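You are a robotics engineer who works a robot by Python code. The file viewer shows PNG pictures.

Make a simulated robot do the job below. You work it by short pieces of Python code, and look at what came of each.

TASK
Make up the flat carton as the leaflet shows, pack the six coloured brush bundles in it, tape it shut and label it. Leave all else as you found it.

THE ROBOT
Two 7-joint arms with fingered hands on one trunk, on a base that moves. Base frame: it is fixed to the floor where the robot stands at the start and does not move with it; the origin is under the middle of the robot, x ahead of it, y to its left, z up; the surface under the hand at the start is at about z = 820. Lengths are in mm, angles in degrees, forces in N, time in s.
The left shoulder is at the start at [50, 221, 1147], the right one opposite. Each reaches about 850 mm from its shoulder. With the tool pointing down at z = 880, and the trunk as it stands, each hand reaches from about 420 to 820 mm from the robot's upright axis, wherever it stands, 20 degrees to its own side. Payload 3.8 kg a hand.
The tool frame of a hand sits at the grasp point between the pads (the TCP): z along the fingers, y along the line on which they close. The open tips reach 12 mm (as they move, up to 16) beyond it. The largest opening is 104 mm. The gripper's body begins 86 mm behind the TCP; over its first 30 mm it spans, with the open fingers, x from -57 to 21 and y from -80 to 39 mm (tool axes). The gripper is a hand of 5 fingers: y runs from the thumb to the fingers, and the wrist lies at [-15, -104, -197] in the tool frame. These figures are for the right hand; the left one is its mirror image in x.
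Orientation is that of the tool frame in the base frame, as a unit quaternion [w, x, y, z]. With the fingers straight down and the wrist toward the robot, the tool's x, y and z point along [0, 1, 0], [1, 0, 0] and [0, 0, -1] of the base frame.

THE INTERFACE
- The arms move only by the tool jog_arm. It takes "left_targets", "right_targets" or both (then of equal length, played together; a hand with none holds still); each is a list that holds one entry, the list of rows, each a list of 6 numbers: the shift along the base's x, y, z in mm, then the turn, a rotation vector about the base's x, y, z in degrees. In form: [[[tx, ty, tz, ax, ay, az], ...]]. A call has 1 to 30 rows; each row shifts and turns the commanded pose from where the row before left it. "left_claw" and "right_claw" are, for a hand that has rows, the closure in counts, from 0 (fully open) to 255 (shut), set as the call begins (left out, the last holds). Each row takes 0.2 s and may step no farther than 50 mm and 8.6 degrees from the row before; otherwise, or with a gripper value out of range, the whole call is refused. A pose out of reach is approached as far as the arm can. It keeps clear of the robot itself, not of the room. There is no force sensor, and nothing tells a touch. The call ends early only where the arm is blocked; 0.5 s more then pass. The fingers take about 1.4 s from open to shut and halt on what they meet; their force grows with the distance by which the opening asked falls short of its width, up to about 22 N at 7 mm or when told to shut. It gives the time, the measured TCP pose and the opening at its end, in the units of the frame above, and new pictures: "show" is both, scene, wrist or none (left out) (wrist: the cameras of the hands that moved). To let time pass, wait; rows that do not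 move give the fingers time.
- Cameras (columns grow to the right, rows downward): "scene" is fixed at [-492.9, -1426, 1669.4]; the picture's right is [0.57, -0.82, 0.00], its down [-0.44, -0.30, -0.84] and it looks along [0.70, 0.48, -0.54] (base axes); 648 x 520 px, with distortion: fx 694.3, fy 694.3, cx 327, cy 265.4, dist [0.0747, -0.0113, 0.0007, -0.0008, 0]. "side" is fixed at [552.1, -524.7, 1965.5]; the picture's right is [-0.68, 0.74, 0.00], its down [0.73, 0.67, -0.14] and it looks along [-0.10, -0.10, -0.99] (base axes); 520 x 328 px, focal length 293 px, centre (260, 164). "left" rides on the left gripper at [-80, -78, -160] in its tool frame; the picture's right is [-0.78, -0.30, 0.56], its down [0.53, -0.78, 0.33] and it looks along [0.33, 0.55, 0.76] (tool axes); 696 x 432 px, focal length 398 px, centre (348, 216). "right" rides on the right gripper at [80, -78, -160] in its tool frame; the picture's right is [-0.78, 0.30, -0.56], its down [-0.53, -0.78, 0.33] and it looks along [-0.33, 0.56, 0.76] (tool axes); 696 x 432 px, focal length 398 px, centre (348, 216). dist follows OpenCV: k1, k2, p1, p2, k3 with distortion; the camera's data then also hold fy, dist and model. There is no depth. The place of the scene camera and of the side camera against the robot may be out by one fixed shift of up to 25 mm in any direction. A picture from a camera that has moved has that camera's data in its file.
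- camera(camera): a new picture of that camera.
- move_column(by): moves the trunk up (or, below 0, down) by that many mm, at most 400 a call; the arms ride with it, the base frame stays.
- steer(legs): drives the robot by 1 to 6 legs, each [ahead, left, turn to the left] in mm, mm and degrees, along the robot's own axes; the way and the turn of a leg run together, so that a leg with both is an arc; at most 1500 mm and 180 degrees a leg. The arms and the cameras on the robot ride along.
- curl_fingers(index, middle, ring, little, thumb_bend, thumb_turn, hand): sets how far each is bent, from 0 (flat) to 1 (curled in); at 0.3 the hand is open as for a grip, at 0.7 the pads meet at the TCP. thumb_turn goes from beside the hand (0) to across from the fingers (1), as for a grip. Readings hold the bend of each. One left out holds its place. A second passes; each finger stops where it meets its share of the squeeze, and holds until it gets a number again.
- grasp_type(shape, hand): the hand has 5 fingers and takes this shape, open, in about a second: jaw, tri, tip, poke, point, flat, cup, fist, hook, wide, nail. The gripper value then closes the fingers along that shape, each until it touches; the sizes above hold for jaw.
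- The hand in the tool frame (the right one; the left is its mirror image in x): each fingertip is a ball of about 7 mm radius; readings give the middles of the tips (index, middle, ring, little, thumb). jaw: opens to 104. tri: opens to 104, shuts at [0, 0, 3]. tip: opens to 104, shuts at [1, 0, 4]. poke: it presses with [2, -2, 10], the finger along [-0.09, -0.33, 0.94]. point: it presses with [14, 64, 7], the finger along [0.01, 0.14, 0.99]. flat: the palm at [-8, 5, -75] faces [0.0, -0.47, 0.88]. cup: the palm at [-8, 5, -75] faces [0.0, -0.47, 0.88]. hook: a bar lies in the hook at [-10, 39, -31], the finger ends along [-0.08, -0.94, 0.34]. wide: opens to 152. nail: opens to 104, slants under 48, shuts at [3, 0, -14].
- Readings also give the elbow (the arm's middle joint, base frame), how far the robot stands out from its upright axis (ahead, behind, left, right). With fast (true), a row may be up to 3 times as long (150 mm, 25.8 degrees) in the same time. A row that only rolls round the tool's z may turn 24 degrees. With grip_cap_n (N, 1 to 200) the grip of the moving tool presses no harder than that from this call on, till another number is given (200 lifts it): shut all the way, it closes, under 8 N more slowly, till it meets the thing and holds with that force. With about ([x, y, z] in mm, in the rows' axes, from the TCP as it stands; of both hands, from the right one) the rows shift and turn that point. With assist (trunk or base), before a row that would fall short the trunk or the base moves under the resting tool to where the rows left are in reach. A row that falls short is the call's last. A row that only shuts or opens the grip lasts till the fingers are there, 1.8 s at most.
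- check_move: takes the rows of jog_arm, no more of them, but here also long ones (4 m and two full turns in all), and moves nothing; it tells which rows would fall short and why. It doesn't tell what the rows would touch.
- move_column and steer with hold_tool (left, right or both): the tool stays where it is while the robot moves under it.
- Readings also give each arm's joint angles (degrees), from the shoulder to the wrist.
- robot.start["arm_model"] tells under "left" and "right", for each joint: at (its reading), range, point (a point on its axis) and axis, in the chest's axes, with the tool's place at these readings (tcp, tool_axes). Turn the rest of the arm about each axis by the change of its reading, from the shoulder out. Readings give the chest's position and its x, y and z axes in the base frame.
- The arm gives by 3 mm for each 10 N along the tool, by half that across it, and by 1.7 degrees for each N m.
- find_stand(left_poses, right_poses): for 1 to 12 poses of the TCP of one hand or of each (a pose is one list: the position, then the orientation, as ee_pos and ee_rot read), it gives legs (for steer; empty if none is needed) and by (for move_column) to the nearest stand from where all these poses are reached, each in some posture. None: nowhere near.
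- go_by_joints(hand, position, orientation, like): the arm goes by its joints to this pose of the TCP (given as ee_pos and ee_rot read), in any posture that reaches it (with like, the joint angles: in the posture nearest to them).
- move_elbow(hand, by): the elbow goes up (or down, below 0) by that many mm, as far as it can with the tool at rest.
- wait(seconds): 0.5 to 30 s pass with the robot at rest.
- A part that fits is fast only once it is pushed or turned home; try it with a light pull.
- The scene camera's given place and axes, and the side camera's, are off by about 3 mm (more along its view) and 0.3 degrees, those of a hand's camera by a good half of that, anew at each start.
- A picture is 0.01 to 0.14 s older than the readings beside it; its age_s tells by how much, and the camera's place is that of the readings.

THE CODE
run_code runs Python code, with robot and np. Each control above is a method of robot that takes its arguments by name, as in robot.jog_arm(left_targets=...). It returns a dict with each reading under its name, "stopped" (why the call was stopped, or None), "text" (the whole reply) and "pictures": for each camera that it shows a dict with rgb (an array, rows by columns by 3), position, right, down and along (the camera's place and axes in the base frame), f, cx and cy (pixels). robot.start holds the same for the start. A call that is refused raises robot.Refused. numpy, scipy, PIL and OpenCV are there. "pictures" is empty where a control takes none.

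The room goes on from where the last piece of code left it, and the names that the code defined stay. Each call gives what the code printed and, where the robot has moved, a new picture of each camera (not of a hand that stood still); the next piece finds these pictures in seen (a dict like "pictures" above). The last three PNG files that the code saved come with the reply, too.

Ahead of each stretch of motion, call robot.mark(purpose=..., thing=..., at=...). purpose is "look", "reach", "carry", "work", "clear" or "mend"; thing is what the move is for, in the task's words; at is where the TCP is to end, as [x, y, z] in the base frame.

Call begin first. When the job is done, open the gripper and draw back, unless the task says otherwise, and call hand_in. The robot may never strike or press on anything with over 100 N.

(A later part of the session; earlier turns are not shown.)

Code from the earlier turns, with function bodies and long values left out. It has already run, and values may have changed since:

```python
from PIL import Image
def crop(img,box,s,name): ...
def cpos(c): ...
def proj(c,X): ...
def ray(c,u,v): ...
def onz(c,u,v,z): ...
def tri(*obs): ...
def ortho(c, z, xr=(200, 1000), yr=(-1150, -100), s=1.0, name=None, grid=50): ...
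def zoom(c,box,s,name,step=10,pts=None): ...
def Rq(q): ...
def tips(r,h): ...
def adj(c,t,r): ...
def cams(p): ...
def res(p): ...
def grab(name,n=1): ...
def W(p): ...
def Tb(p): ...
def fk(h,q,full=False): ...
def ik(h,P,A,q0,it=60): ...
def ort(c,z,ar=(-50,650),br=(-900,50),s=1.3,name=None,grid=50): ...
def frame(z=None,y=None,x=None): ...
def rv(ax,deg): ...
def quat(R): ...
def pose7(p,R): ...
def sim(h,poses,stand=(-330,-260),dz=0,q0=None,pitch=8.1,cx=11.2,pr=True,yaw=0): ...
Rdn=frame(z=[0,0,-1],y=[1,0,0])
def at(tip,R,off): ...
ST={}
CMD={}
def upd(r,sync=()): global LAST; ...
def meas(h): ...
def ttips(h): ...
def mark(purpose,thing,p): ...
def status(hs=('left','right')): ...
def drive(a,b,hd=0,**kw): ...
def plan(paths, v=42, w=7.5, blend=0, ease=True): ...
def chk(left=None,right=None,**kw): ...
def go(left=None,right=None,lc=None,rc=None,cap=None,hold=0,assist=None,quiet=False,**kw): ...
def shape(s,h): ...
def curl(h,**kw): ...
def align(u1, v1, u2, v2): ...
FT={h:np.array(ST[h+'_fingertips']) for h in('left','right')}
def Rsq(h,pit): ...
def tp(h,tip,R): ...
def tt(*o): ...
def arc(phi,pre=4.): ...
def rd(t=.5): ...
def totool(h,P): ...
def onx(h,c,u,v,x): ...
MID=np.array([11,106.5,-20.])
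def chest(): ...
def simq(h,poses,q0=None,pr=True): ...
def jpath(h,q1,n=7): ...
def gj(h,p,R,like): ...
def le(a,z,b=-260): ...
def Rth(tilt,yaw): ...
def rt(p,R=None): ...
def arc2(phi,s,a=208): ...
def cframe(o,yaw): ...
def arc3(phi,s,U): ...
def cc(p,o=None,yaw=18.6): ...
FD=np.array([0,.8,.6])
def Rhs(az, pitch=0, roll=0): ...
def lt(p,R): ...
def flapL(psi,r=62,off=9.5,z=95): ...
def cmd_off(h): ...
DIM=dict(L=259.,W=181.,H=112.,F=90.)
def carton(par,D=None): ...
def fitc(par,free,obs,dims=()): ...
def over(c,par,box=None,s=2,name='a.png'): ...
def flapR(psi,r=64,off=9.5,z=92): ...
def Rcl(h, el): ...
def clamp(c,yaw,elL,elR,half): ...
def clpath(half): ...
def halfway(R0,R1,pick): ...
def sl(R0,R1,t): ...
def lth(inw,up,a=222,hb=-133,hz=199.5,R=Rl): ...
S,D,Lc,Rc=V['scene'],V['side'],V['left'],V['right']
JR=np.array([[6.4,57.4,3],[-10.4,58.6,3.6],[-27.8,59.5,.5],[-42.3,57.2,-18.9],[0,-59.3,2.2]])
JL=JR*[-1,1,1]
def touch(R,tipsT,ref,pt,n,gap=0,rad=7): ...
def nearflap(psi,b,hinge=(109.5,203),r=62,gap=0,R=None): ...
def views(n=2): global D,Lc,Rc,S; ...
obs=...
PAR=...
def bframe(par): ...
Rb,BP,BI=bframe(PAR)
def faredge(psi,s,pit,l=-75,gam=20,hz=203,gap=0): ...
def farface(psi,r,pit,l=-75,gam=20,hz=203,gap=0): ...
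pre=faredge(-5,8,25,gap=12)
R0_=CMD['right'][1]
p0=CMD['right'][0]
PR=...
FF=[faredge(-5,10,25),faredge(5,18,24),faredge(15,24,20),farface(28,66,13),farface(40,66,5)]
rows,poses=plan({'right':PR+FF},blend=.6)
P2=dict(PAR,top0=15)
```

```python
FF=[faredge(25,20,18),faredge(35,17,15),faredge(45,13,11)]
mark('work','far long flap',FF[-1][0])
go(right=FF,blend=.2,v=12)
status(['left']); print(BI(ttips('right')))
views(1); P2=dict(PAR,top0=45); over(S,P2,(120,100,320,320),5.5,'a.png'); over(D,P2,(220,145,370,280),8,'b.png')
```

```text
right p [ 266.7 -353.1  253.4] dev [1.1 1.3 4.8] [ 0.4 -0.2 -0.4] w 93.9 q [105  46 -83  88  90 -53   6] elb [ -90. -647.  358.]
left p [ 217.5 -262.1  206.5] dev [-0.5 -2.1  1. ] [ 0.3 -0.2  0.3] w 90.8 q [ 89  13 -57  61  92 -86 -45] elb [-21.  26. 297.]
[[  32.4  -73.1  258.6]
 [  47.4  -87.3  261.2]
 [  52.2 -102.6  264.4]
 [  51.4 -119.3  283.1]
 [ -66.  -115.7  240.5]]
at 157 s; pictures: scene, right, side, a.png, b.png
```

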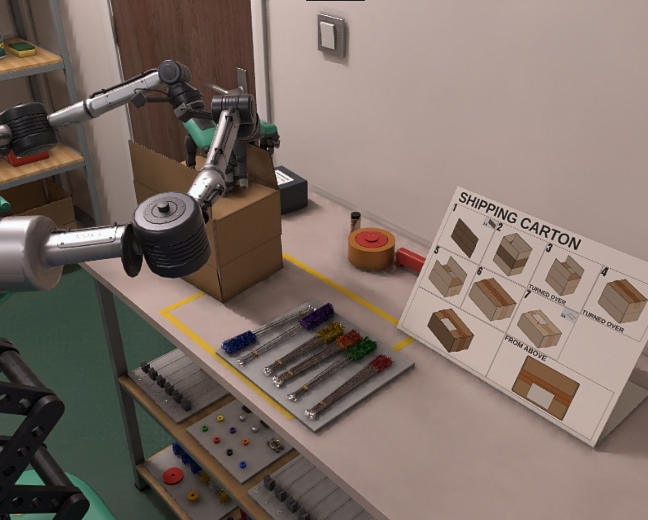

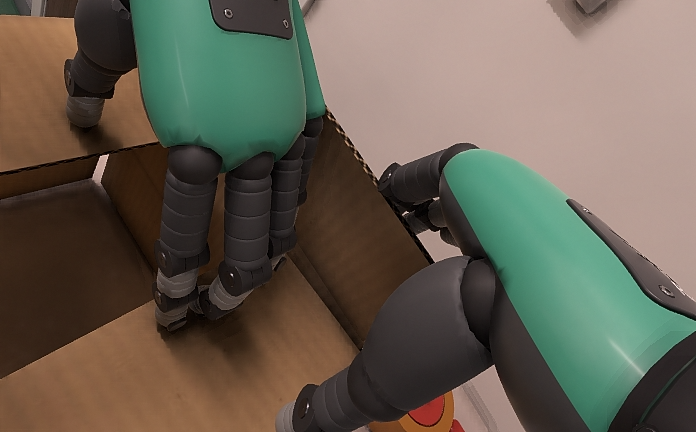

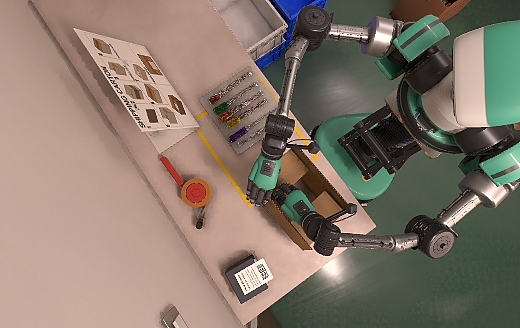

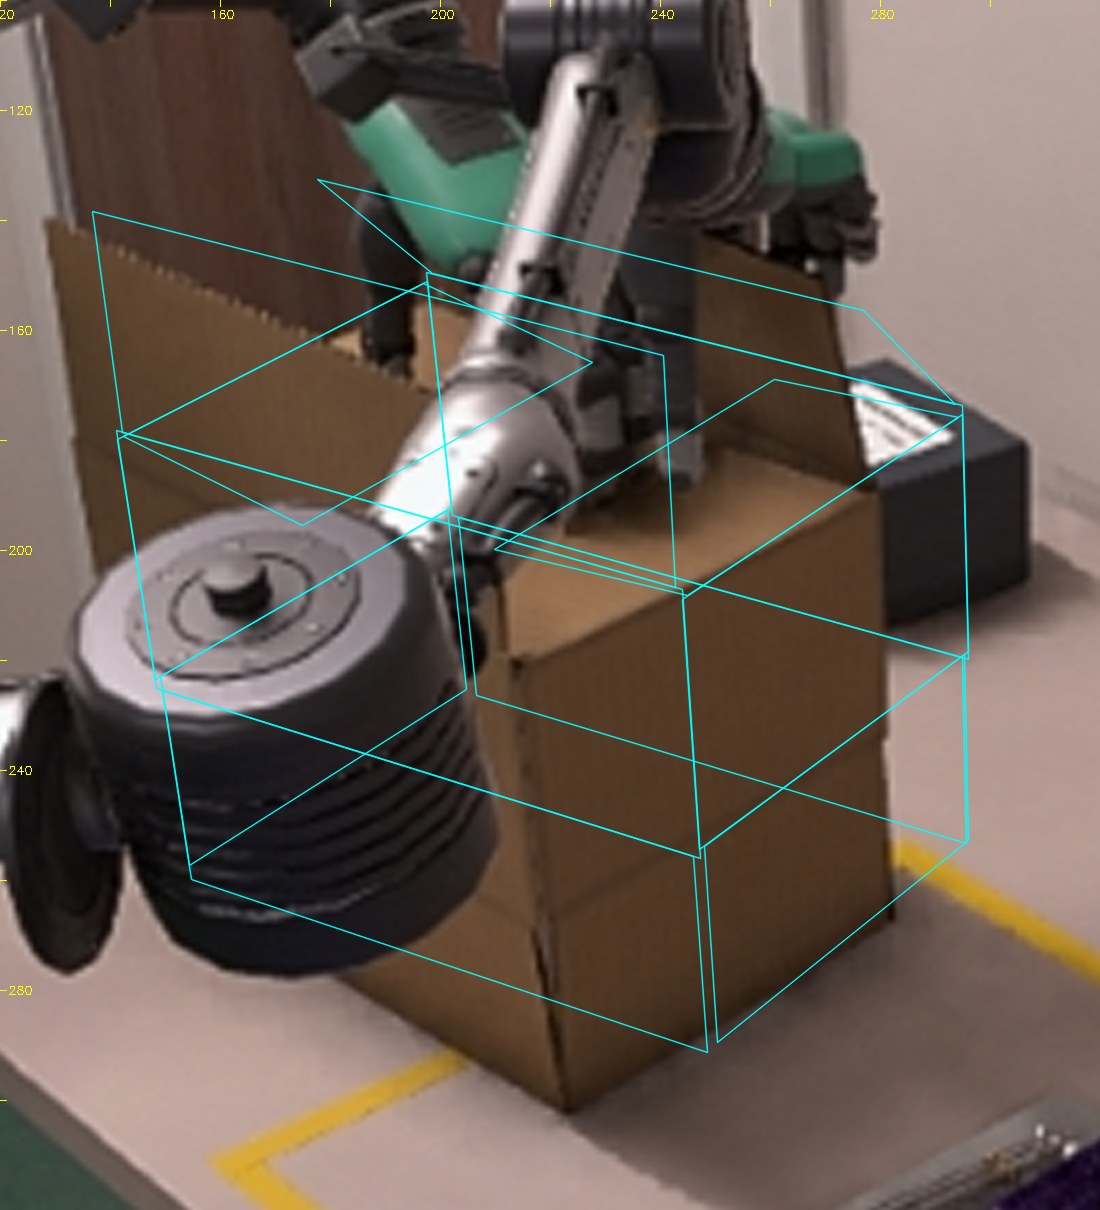

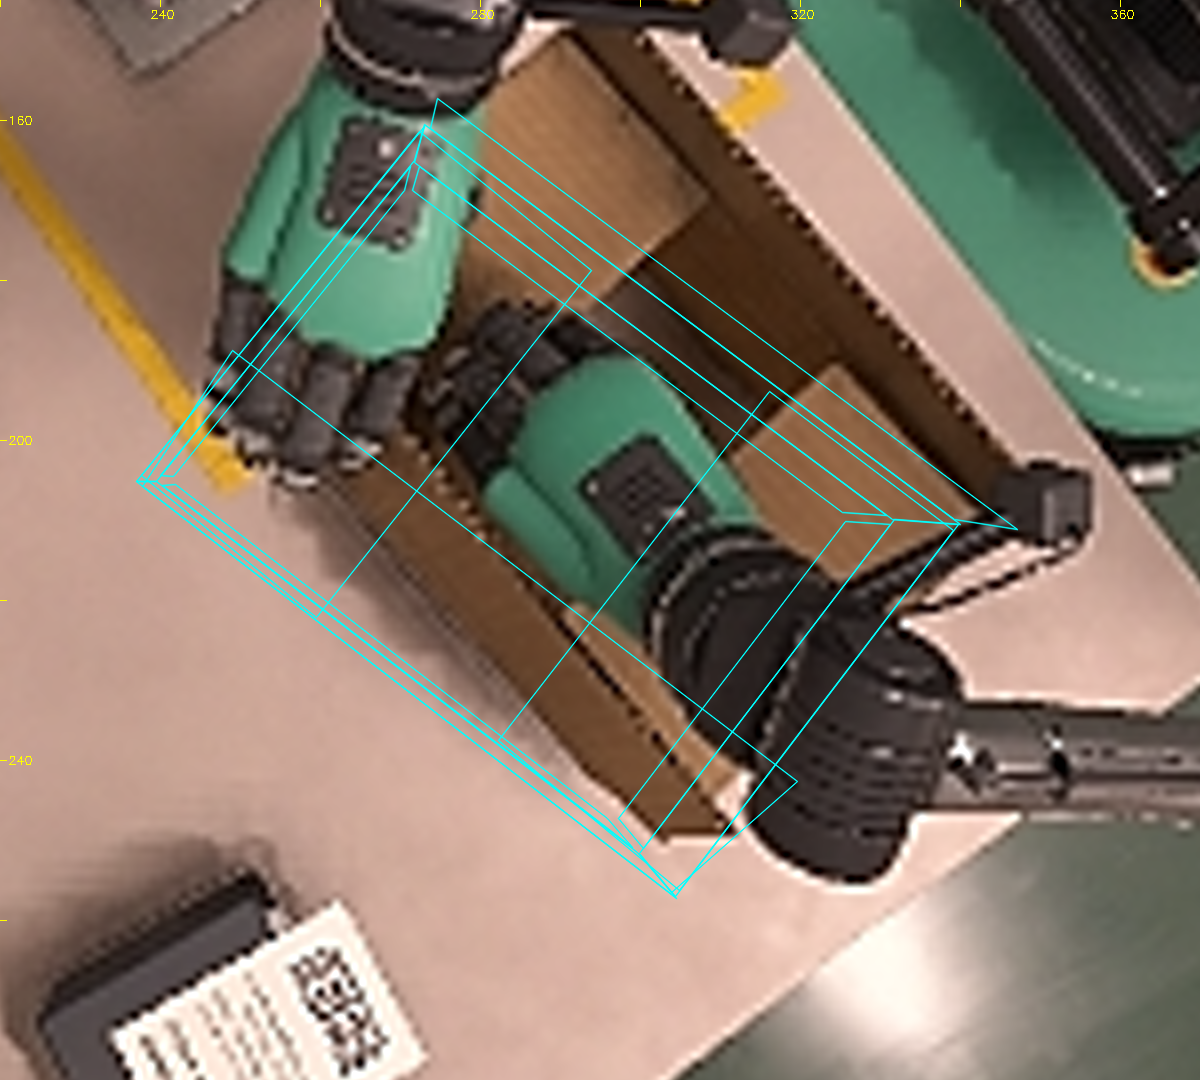

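```python
views(2); zoom(S,(120,100,320,320),5.5,'a.png'); zoom(D,(230,135,370,270),8,'b.png'); Image.fromarray(Lc['rgb']).save('c.png')
```

```text
at 160 s; pictures: a.png, b.png, c.png
```

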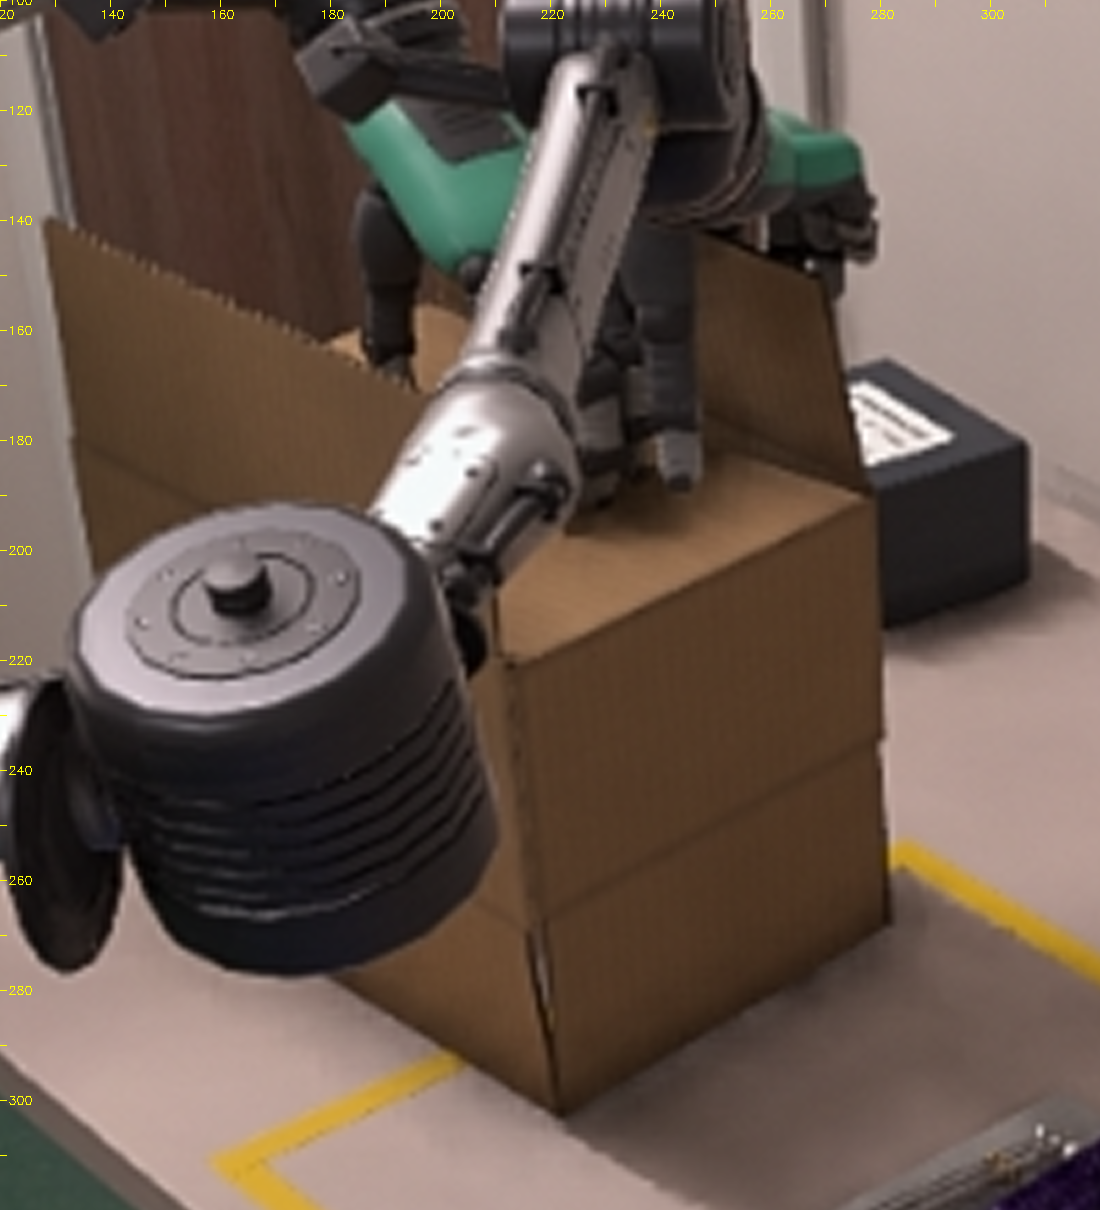

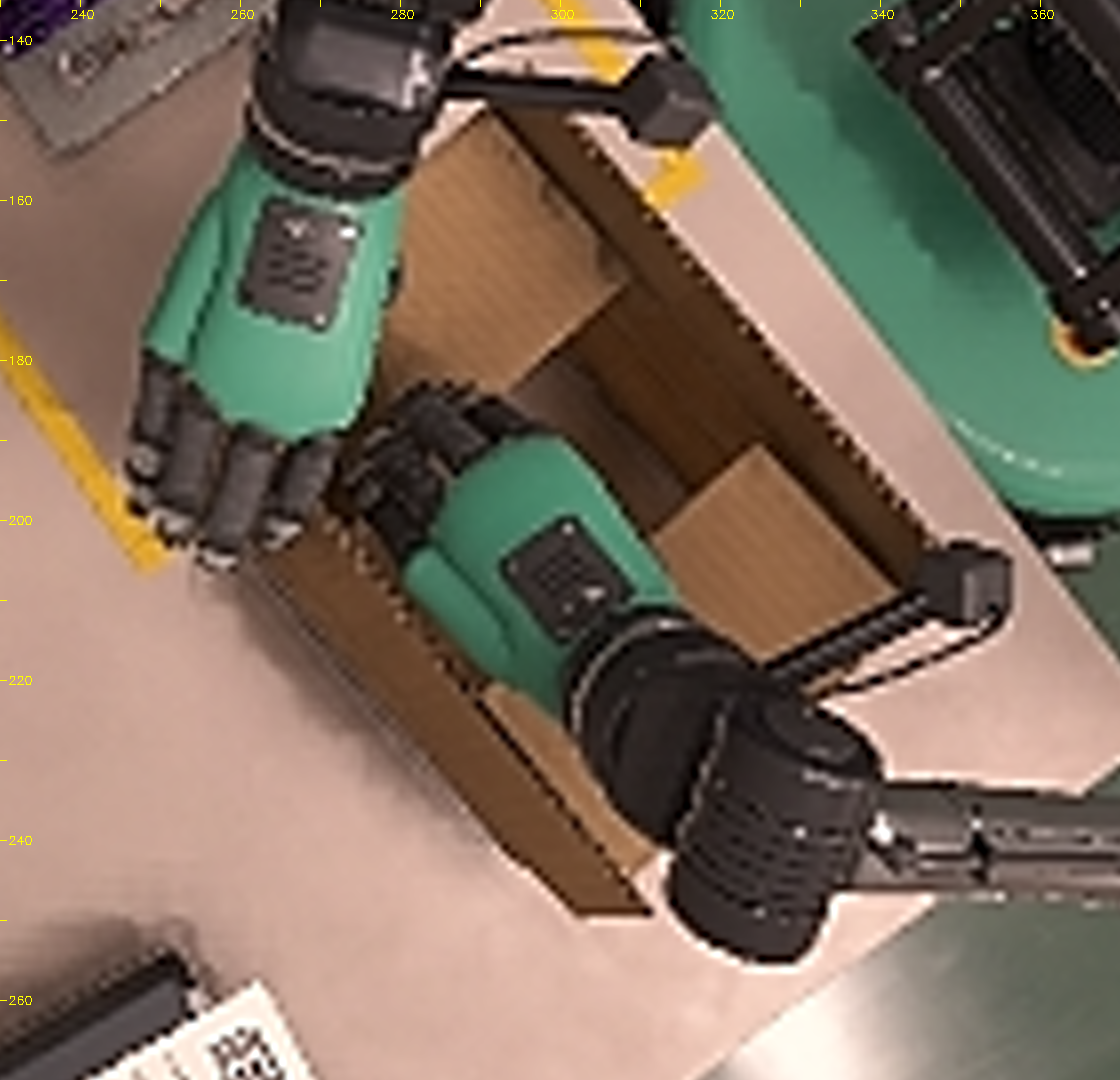

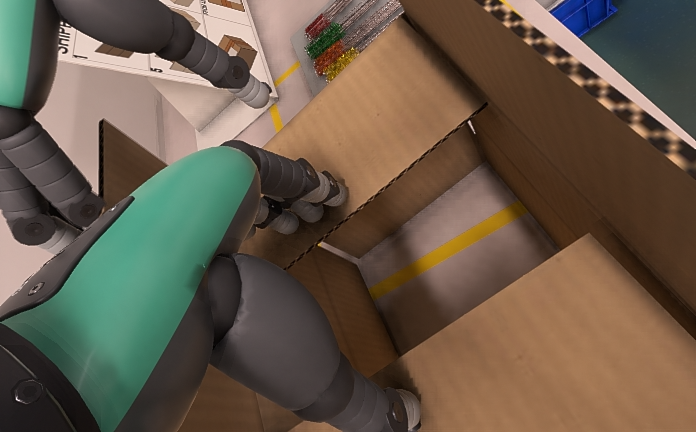

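```python
import inspect
print(PAR, DIM)
views(3)
from PIL import Image
zoom(S,(60,60,400,360),3,'s.png'); zoom(D,(200,100,420,300),4,'d.png'); zoom(Lc,(0,0,696,432),1.5,'l.png')
```

```text
{'a': np.float64(248.3956927986899), 'b': np.float64(-258.25223889056923), 'z': np.float64(145.45458881550041), 'pitch': np.float64(90.17372176540435), 'phi': np.float64(88.30462058146408), 'lft0': np.float64(99.60702705090398), 'rgt0': np.float64(93.17096210109925), 'top0': np.float64(-5.377826230224683), 'yaw': np.float64(17.822018936421546), 'bot0': np.float64(1.4955624077090826)} {'L': 265.0, 'W': 184.0, 'H': 114.0, 'F': 89.5}
at 164 s; pictures: s.png, d.png, l.png
```

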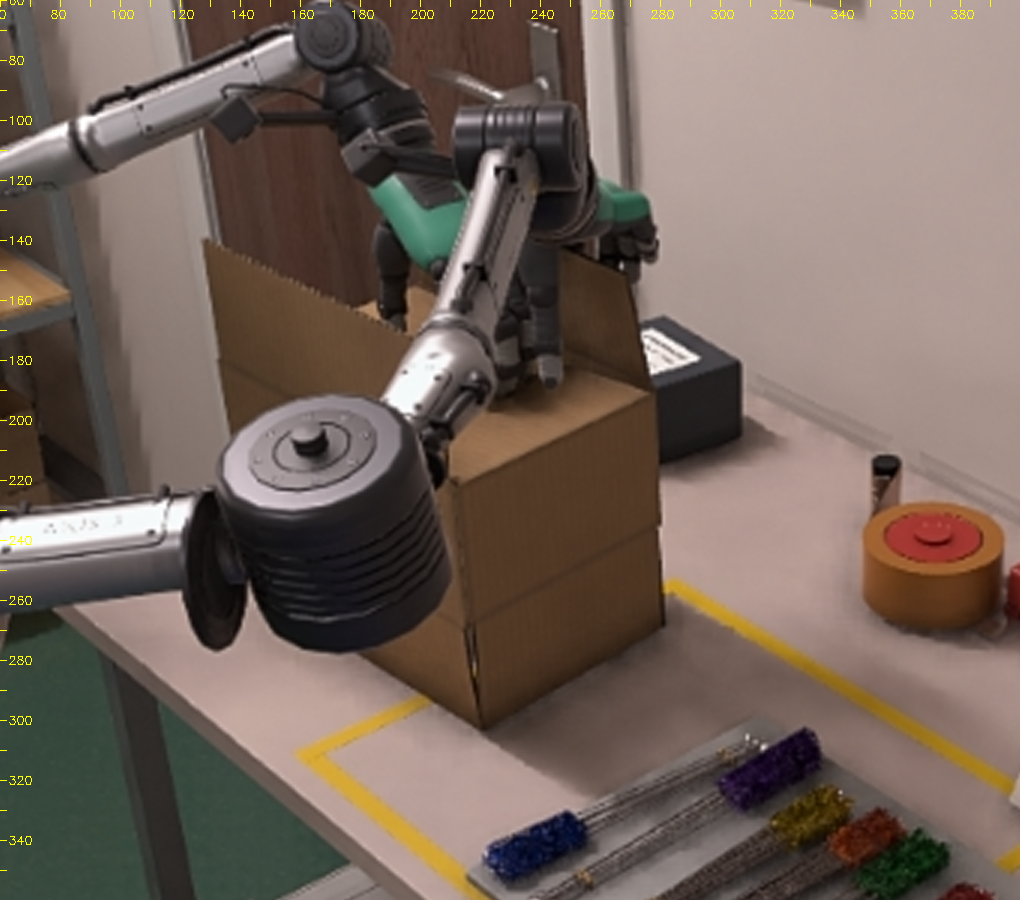

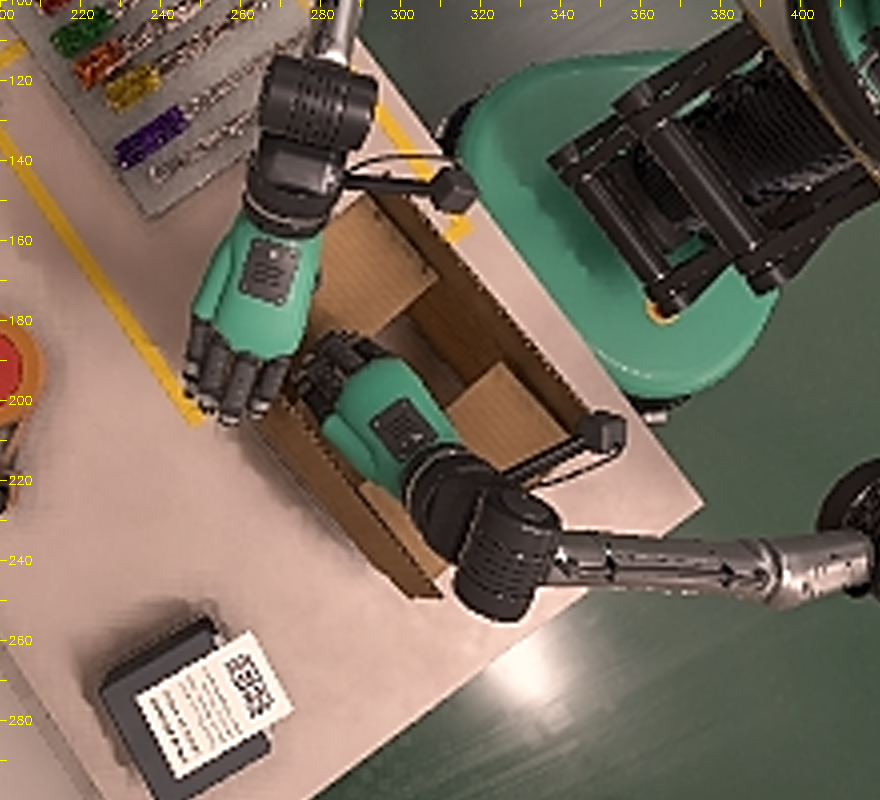

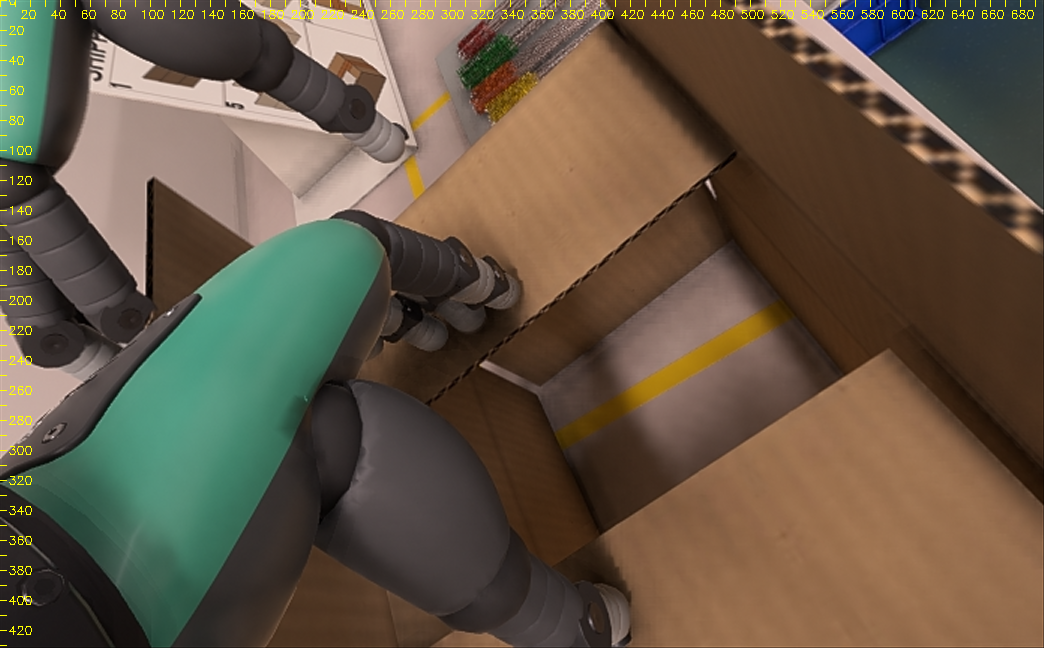

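```python
obs=[('bot0O',S,128,139),('top0R',S,270,150),('top0Rc',S,278,189),('bot0Bc',S,211,219),('rgt1R',S,282,268),('bot1B',S,221,303),('top0T',D,311.5,249.3),('rgt0B',D,308.7,170),('lft0O',D,325,190.5),('lft0T',D,290.7,220.7),('rgt0B',Lc,490,103),('lft0O',Lc,592,233),('top0R',Lc,100,119),('rgt0Bc',Lc,405,14)]
p0=dict(PAR); p0.update(a=205,b=-265,yaw=7,top0=15)
PAR=fitc(p0,['a','b','yaw','phi','lft0','rgt0','top0','bot0'],obs)
Rb,BP,BI=bframe(PAR)
over(S,PAR,(60,60,400,360),3,'s.png'); over(D,PAR,(200,100,420,300),4,'d.png'); over(Rc,PAR,None,1.5,'r.png')
status()
for h in('left','right'): print(h, np.array([BI(p) for p in ttips(h)]).round())
P,_=carton(PAR)
for k in ['top0R','top0T','top0Rc','top0Tc','bot0O','bot0B','bot0Oc','rgt0B','lft0O']: print(k,BI(P[k]).round())
```

```text
{'a': 206.0, 'b': -269.0, 'yaw': 4.5, 'phi': 91.6, 'lft0': 91.6, 'rgt0': 96.6, 'top0': 11.7, 'bot0': 2.5} {} res [1.0, 3.0, 3.0, 1.0, 3.0, 6.0, 1.0, 4.0, 3.0, 29.0, 0.0, 4.0, 3.0, 2.0]
left p [ 217.5 -262.1  206.5] dev [-0.5 -2.1  1. ] [ 0.3 -0.2  0.3] w 90.8 q [ 89  13 -57  61  92 -86 -45] elb [-21.  26. 297.]
right p [ 266.7 -353.1  253.4] dev [1.1 1.3 4.8] [ 0.4 -0.2 -0.4] w 93.9 q [105  46 -83  88  90 -53   6] elb [ -90. -647.  358.]
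left [[  2. -52. 204.]
 [ 19. -54. 202.]
 [ 35. -55. 206.]
 [ 51. -54. 225.]
 [ 15.  62. 206.]]
right [[  92.  -56.  259.]
 [ 109.  -67.  261.]
 [ 118.  -80.  264.]
 [ 121.  -97.  283.]
 [   6. -120.  240.]]
top0R [  74. -127.  290.]
top0T [ 74. 132. 290.]
top0Rc [  92. -127.  202.]
top0Tc [ 92. 132. 202.]
bot0O [-88. 127. 292.]
bot0B [ -88. -132.  292.]
bot0Oc [-92. 127. 203.]
rgt0B [-91. -46. 188.]
lft0O [-86.  41. 196.]
at 164 s; pictures: s.png, d.png, r.png
```

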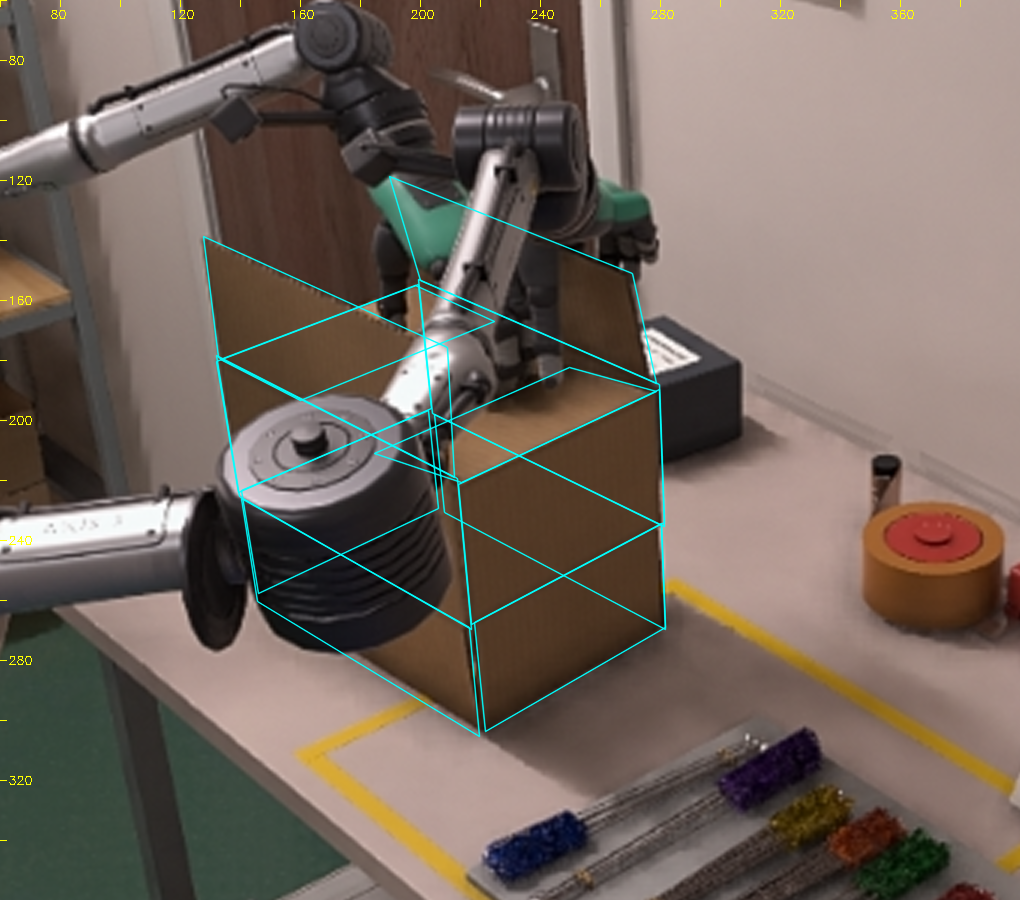

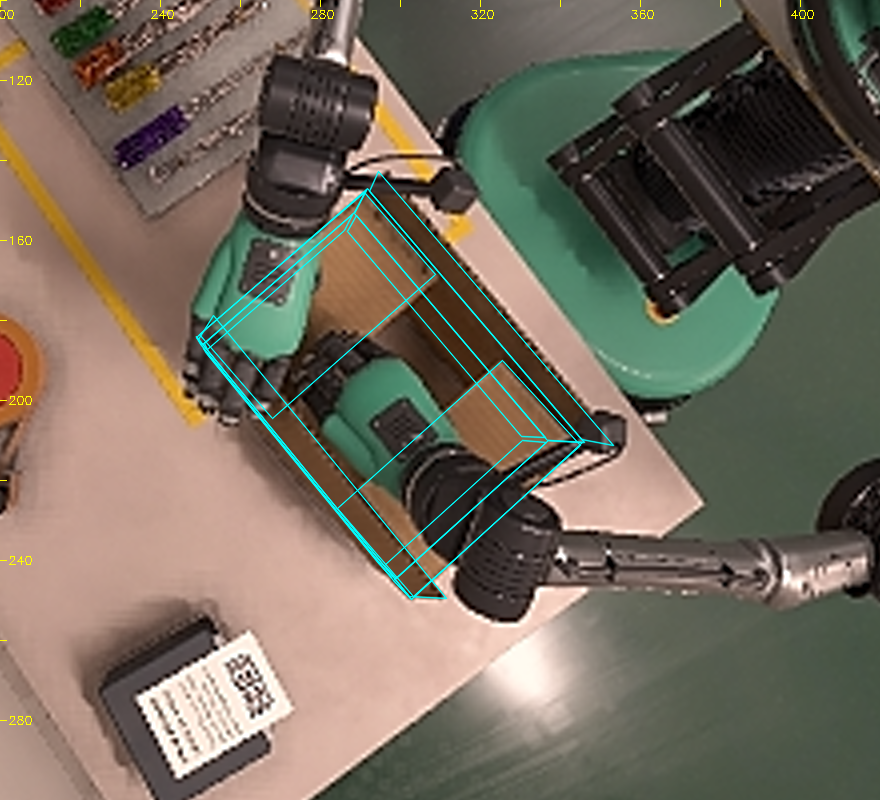

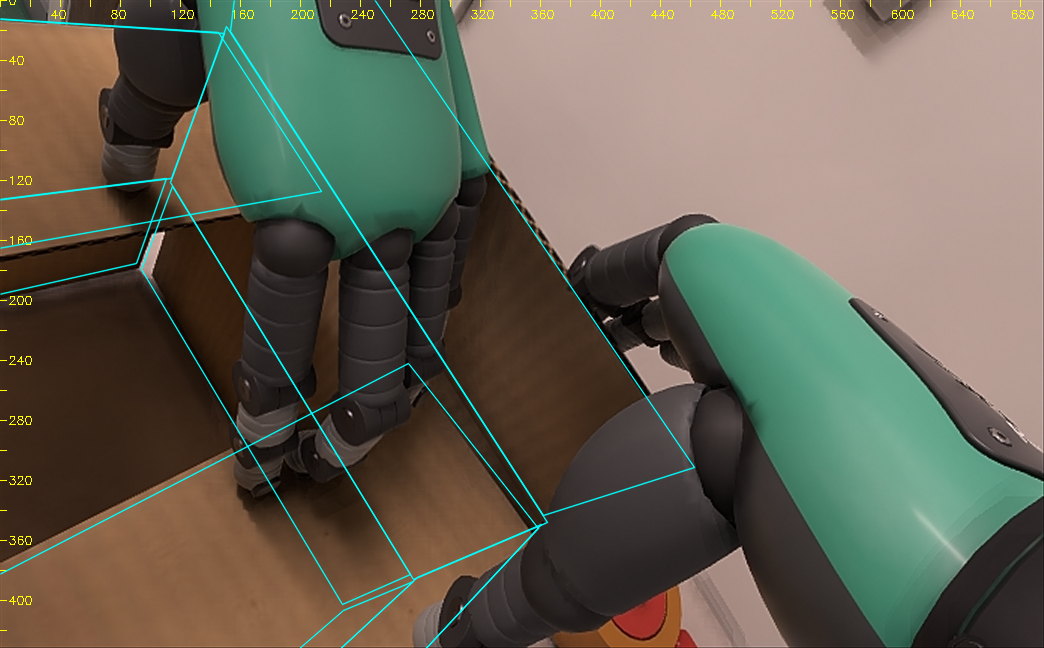

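```python
print(MID,FD,JR,JL,sep='\n')
for h in('left','right'):
    print(h,ST[h+'_bend'],ST[h+'_fingertips'])
    p,R=CMD[h]; print(BI(p),(Rb.inv()*R).as_matrix().T.round(2))
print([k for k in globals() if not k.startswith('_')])
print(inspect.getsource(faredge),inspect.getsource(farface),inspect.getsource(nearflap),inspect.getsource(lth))
zoom(Rc,(300,100,696,432),3,'r.png'); zoom(Lc,(0,0,300,300),3,'l.png'); zoom(S,(200,80,320,220),7,'s.png')
```

```text
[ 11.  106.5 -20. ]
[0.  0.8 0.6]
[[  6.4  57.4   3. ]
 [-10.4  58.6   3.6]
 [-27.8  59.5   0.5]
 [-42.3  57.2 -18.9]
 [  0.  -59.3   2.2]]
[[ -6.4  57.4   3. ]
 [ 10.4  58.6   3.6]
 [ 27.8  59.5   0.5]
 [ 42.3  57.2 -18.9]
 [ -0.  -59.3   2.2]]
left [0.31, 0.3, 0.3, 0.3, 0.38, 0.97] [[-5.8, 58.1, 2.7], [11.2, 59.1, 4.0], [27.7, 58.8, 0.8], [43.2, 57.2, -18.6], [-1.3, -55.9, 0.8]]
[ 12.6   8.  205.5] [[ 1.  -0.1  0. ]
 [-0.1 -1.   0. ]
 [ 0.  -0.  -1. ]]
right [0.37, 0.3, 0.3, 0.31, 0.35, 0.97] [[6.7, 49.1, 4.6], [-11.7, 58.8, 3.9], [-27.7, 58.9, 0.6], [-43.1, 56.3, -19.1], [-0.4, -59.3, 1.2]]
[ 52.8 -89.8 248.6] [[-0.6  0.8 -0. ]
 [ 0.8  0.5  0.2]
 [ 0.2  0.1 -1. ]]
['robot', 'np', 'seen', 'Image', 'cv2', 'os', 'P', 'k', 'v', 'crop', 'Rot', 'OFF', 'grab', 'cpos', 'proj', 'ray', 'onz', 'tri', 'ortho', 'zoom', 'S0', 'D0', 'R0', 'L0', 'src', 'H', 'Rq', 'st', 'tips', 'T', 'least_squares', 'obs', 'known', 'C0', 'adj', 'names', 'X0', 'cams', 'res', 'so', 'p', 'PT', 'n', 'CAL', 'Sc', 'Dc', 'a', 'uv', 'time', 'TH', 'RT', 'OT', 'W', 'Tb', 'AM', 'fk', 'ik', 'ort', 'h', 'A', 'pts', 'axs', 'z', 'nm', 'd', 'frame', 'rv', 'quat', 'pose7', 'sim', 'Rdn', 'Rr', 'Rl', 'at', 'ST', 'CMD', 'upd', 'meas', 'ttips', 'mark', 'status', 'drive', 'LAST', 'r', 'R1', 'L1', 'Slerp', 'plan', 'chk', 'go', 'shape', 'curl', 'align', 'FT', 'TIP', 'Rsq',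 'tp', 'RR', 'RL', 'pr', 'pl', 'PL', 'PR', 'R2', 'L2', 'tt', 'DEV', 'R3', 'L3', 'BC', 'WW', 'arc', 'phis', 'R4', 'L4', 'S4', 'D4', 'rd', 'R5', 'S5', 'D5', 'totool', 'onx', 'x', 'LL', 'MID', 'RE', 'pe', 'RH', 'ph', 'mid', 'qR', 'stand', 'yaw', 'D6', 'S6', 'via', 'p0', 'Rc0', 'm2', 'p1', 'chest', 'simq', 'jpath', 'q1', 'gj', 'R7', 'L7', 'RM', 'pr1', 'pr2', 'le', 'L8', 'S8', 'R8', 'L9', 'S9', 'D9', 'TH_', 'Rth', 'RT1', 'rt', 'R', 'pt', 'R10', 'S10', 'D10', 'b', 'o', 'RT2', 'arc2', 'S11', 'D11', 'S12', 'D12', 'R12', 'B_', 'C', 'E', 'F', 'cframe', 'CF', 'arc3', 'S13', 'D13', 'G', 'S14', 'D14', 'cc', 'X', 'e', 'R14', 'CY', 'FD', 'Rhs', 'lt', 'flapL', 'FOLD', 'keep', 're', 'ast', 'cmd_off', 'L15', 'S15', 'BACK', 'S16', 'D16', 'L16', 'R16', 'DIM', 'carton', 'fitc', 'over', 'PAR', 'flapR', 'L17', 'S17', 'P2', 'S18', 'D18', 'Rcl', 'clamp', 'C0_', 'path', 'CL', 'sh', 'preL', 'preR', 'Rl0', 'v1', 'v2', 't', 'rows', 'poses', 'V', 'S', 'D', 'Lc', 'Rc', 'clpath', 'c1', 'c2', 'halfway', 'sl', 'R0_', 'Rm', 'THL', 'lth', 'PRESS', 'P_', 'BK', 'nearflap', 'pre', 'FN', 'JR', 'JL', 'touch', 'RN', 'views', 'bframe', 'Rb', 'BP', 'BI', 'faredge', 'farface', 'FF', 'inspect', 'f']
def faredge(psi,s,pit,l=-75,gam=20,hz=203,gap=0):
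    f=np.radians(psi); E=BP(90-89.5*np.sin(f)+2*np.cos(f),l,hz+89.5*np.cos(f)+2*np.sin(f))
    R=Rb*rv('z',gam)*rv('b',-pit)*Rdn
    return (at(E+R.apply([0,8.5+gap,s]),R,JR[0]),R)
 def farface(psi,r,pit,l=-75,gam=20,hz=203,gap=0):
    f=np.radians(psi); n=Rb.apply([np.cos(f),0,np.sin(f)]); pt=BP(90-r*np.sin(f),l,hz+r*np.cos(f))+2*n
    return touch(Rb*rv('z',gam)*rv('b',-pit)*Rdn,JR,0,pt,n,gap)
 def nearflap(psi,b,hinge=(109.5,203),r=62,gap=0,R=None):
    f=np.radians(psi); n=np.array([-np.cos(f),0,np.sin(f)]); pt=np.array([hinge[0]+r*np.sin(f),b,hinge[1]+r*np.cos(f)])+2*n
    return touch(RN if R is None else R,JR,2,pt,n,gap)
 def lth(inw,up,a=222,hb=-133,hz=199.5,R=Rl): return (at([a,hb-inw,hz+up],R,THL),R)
at 164 s; pictures: r.png, l.png, s.png
```

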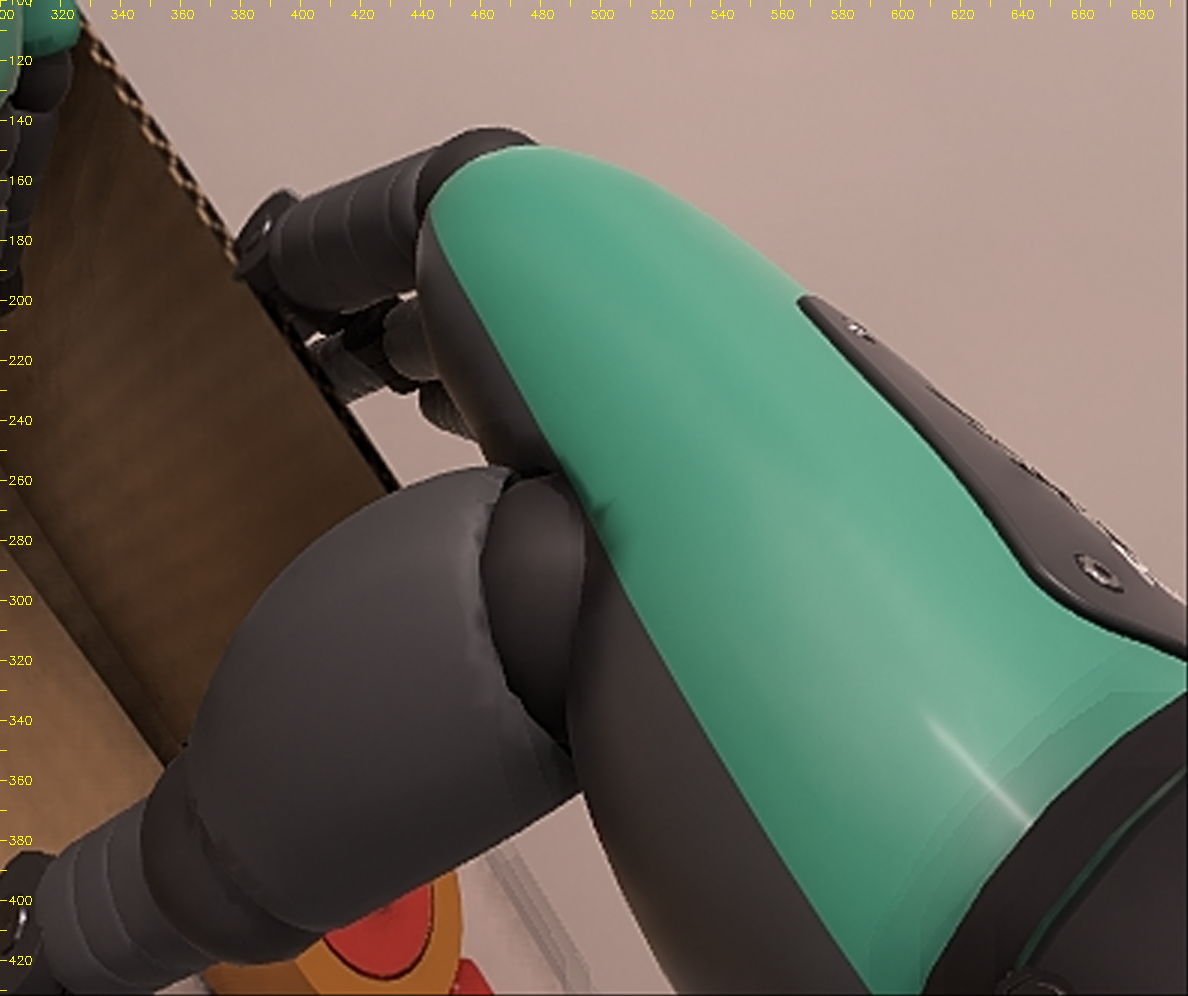

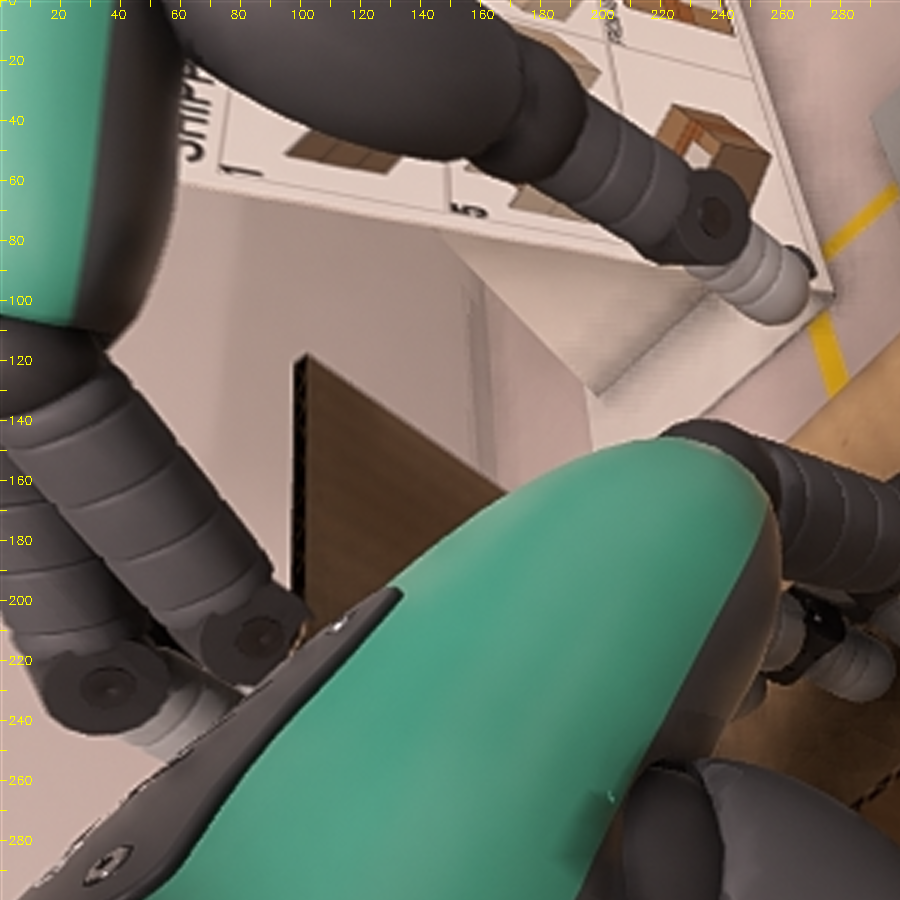

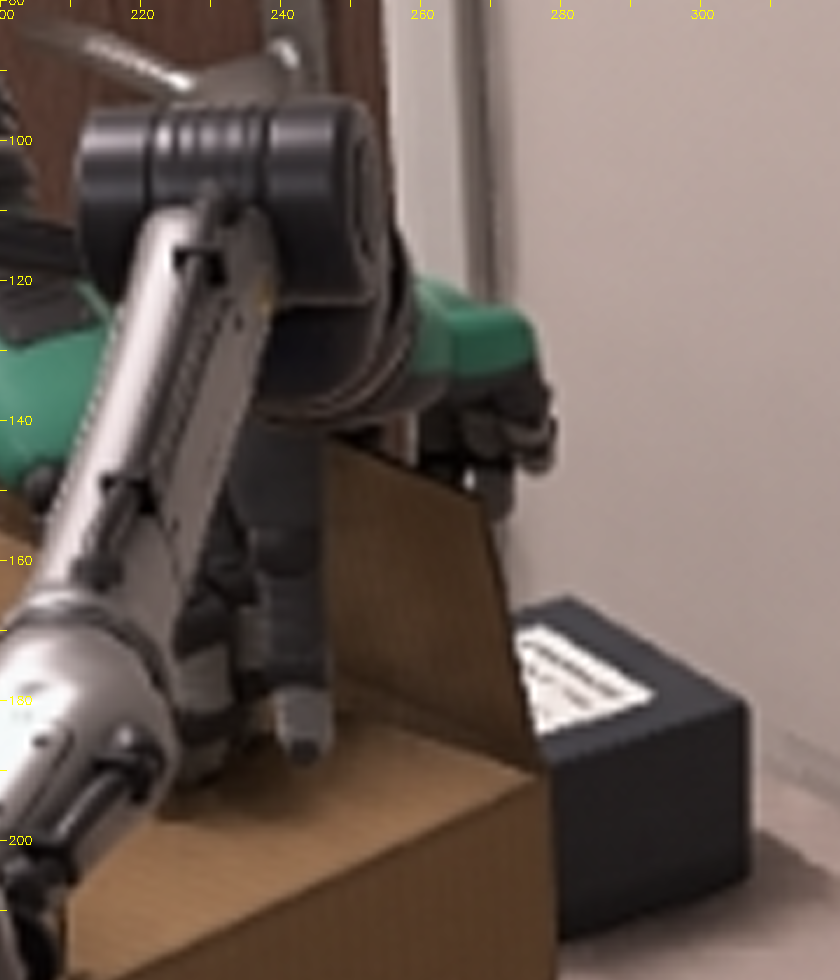

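```python
print(FT)
MIDR=MID*[-1,1,1]; FNRM=np.array([0,-.6,.8])
def Rflat(phi,gam): return Rb*rv('b',phi)*rv('z',gam)*rv('b',-36.9)*Rdn
def edgeP(th,l,hz=203,hn=92,r=89.5):
    f=np.radians(th); return BP(hn-r*np.sin(f),l,hz+r*np.cos(f))
def fpress(th,phi,dz=0,l=-92,gam=33,s=45):
    R=Rflat(phi,gam); off=MIDR-s*FD+9.5*FNRM
    return (at(edgeP(th,l)+[0,0,dz],R,off),R)
FP=[fpress(4,20,10),fpress(4,20,-10),fpress(20,22,-10),fpress(35,30,-8),fpress(50,40,-6)]
for p,R in FP: print(BI(p).round(),'wrist',BI(p+R.apply([-15,-104,-197])).round(),'cam',BI(p+R.apply([80,-78,-160])).round(),'tip',BI(p+R.apply(MIDR)).round())
print(BI(CMD['right'][0]))
chk(right=FP); simq('right',FP)
```

```text
{'left': array([[-11.2,  93.3, -21. ],
       [ 11. , 101.5, -14.2],
       [ 32.9,  92. , -17.4],
       [ 54.6,  73.2, -31.9],
       [-46.9,  53.3, -45.4]]), 'right': array([[ 11.6,  96.1, -25.1],
       [-11. , 106. , -19.1],
       [-32.9,  96.5, -23.8],
       [-54.2,  72.7, -34.1],
       [ 42.2,  56.3, -46.7]])}
[ 34. -98. 246.] wrist [ -85. -220.  391.] cam [-104. -117.  383.] tip [124. -67. 298.]
[ 34. -98. 226.] wrist [ -85. -220.  371.] cam [-104. -117.  363.] tip [124. -67. 278.]
[  8. -98. 223.] wrist [-106. -220.  371.] cam [-126. -117.  364.] tip [100. -67. 272.]
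[-20. -98. 222.] wrist [-112. -220.  385.] cam [-132. -117.  381.] tip [ 78. -67. 258.]
[-45. -98. 220.] wrist [-107. -220.  396.] cam [-128. -117.  395.] tip [ 58. -67. 238.]
[ 52.8 -89.8 248.6]
7 rows: every row is in reach
right fingertips at the last pose, as now bent (base frame): [[448.0, -511.0, 1039.0], [463.0, -524.0, 1035.0], [468.0, -540.0, 1032.0], [472.0, -561.0, 1045.0], [348.0, -551.0, 1038.0]]
r [ 247. -364.  246.] q [ 89  54 -68  97  89 -48  10] err 0 0 elb [-123. -678.  307.] wr [ 138. -496.  391.]
r [ 247. -364.  226.] q [ 83  54 -63  97  86 -48   9] err 0 0 elb [-124. -677.  288.] wr [ 138. -496.  371.]
r [ 221. -366.  223.] q [ 82  57 -63 103  86 -49  12] err 0 0 elb [-138. -688.  289.] wr [ 117. -497.  371.]
r [ 194. -368.  222.] q [ 83  58 -62 104  90 -57  15] err 0 0 elb [-140. -690.  294.] wr [ 111. -498.  385.]
r [ 169. -370.  220.] q [ 85  57 -62 102  95 -66  18] err 0 0 elb [-134. -687.  298.] wr [ 117. -497.  396.]
at 166 s; pictures: scene, side
```

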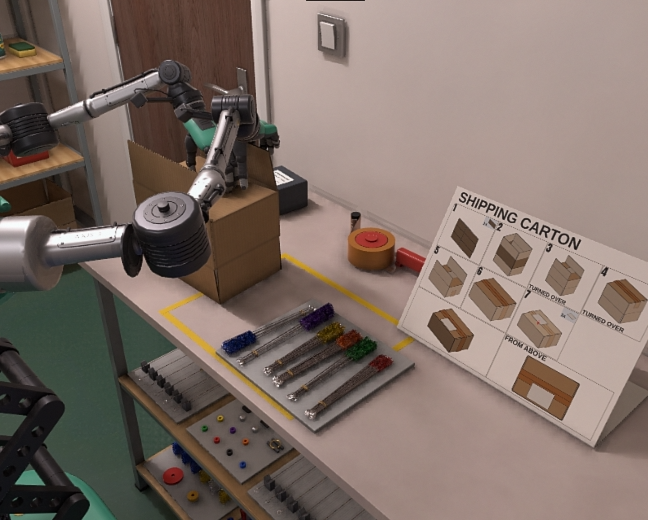

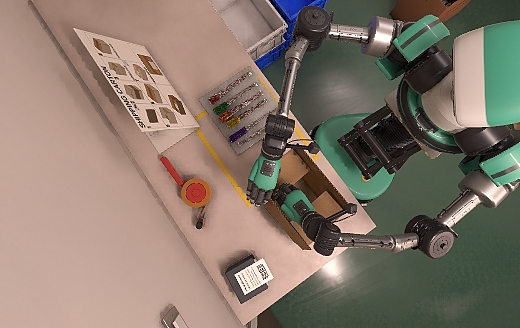

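```python
p,R=CMD['right']
mark('work','far long flap of the carton',fpress(4,20,-6,l=-100)[0])
go(right=[(p+Rb.apply([6,-28,18]),R)])
shape('flat','right')
go(right=[fpress(4,20,8,l=-100)])
views(2)
over(S,PAR,(100,60,340,320),4,'s.png'); over(D,PAR,(200,100,420,300),4,'d.png'); over(Lc,PAR,None,1.5,'l.png')
for h in('left','right'): print(h, np.array([BI(p) for p in ttips(h)]).round())
```

```text
right p [ 277.  -379.6  267.6] dev [3.2 2.2 1. ] [ 0.2 -0.1  0. ] w 97.6 q [106  46 -82  84  94 -55   0] elb [ -95. -646.  364.]
right flat [0.02, 0.04, 0.04, 0.07, 0.33, 0.07] [[12.0, 92.6, -20.9], [-9.7, 101.2, -14.4], [-32.9, 92.3, -18.5], [-53.4, 71.9, -29.9], [45.6, 53.9, -46.1]]
right p [ 248.8 -370.7  244.3] dev [0.8 1.4 0.1] [ 0.3  0.1 -0.2] w 0.0 q [ 98  56 -80  96  96 -42   8] elb [-131. -684.  334.]
left [[  2. -51. 205.]
 [ 18. -53. 203.]
 [ 35. -54. 207.]
 [ 51. -54. 226.]
 [ 15.  62. 206.]]
right [[ 102.  -61.  298.]
 [ 124.  -74.  297.]
 [ 128.  -97.  293.]
 [ 119. -130.  293.]
 [  52.  -62.  314.]]
at 172 s; pictures: scene, right, side, s.png, d.png, l.png
```

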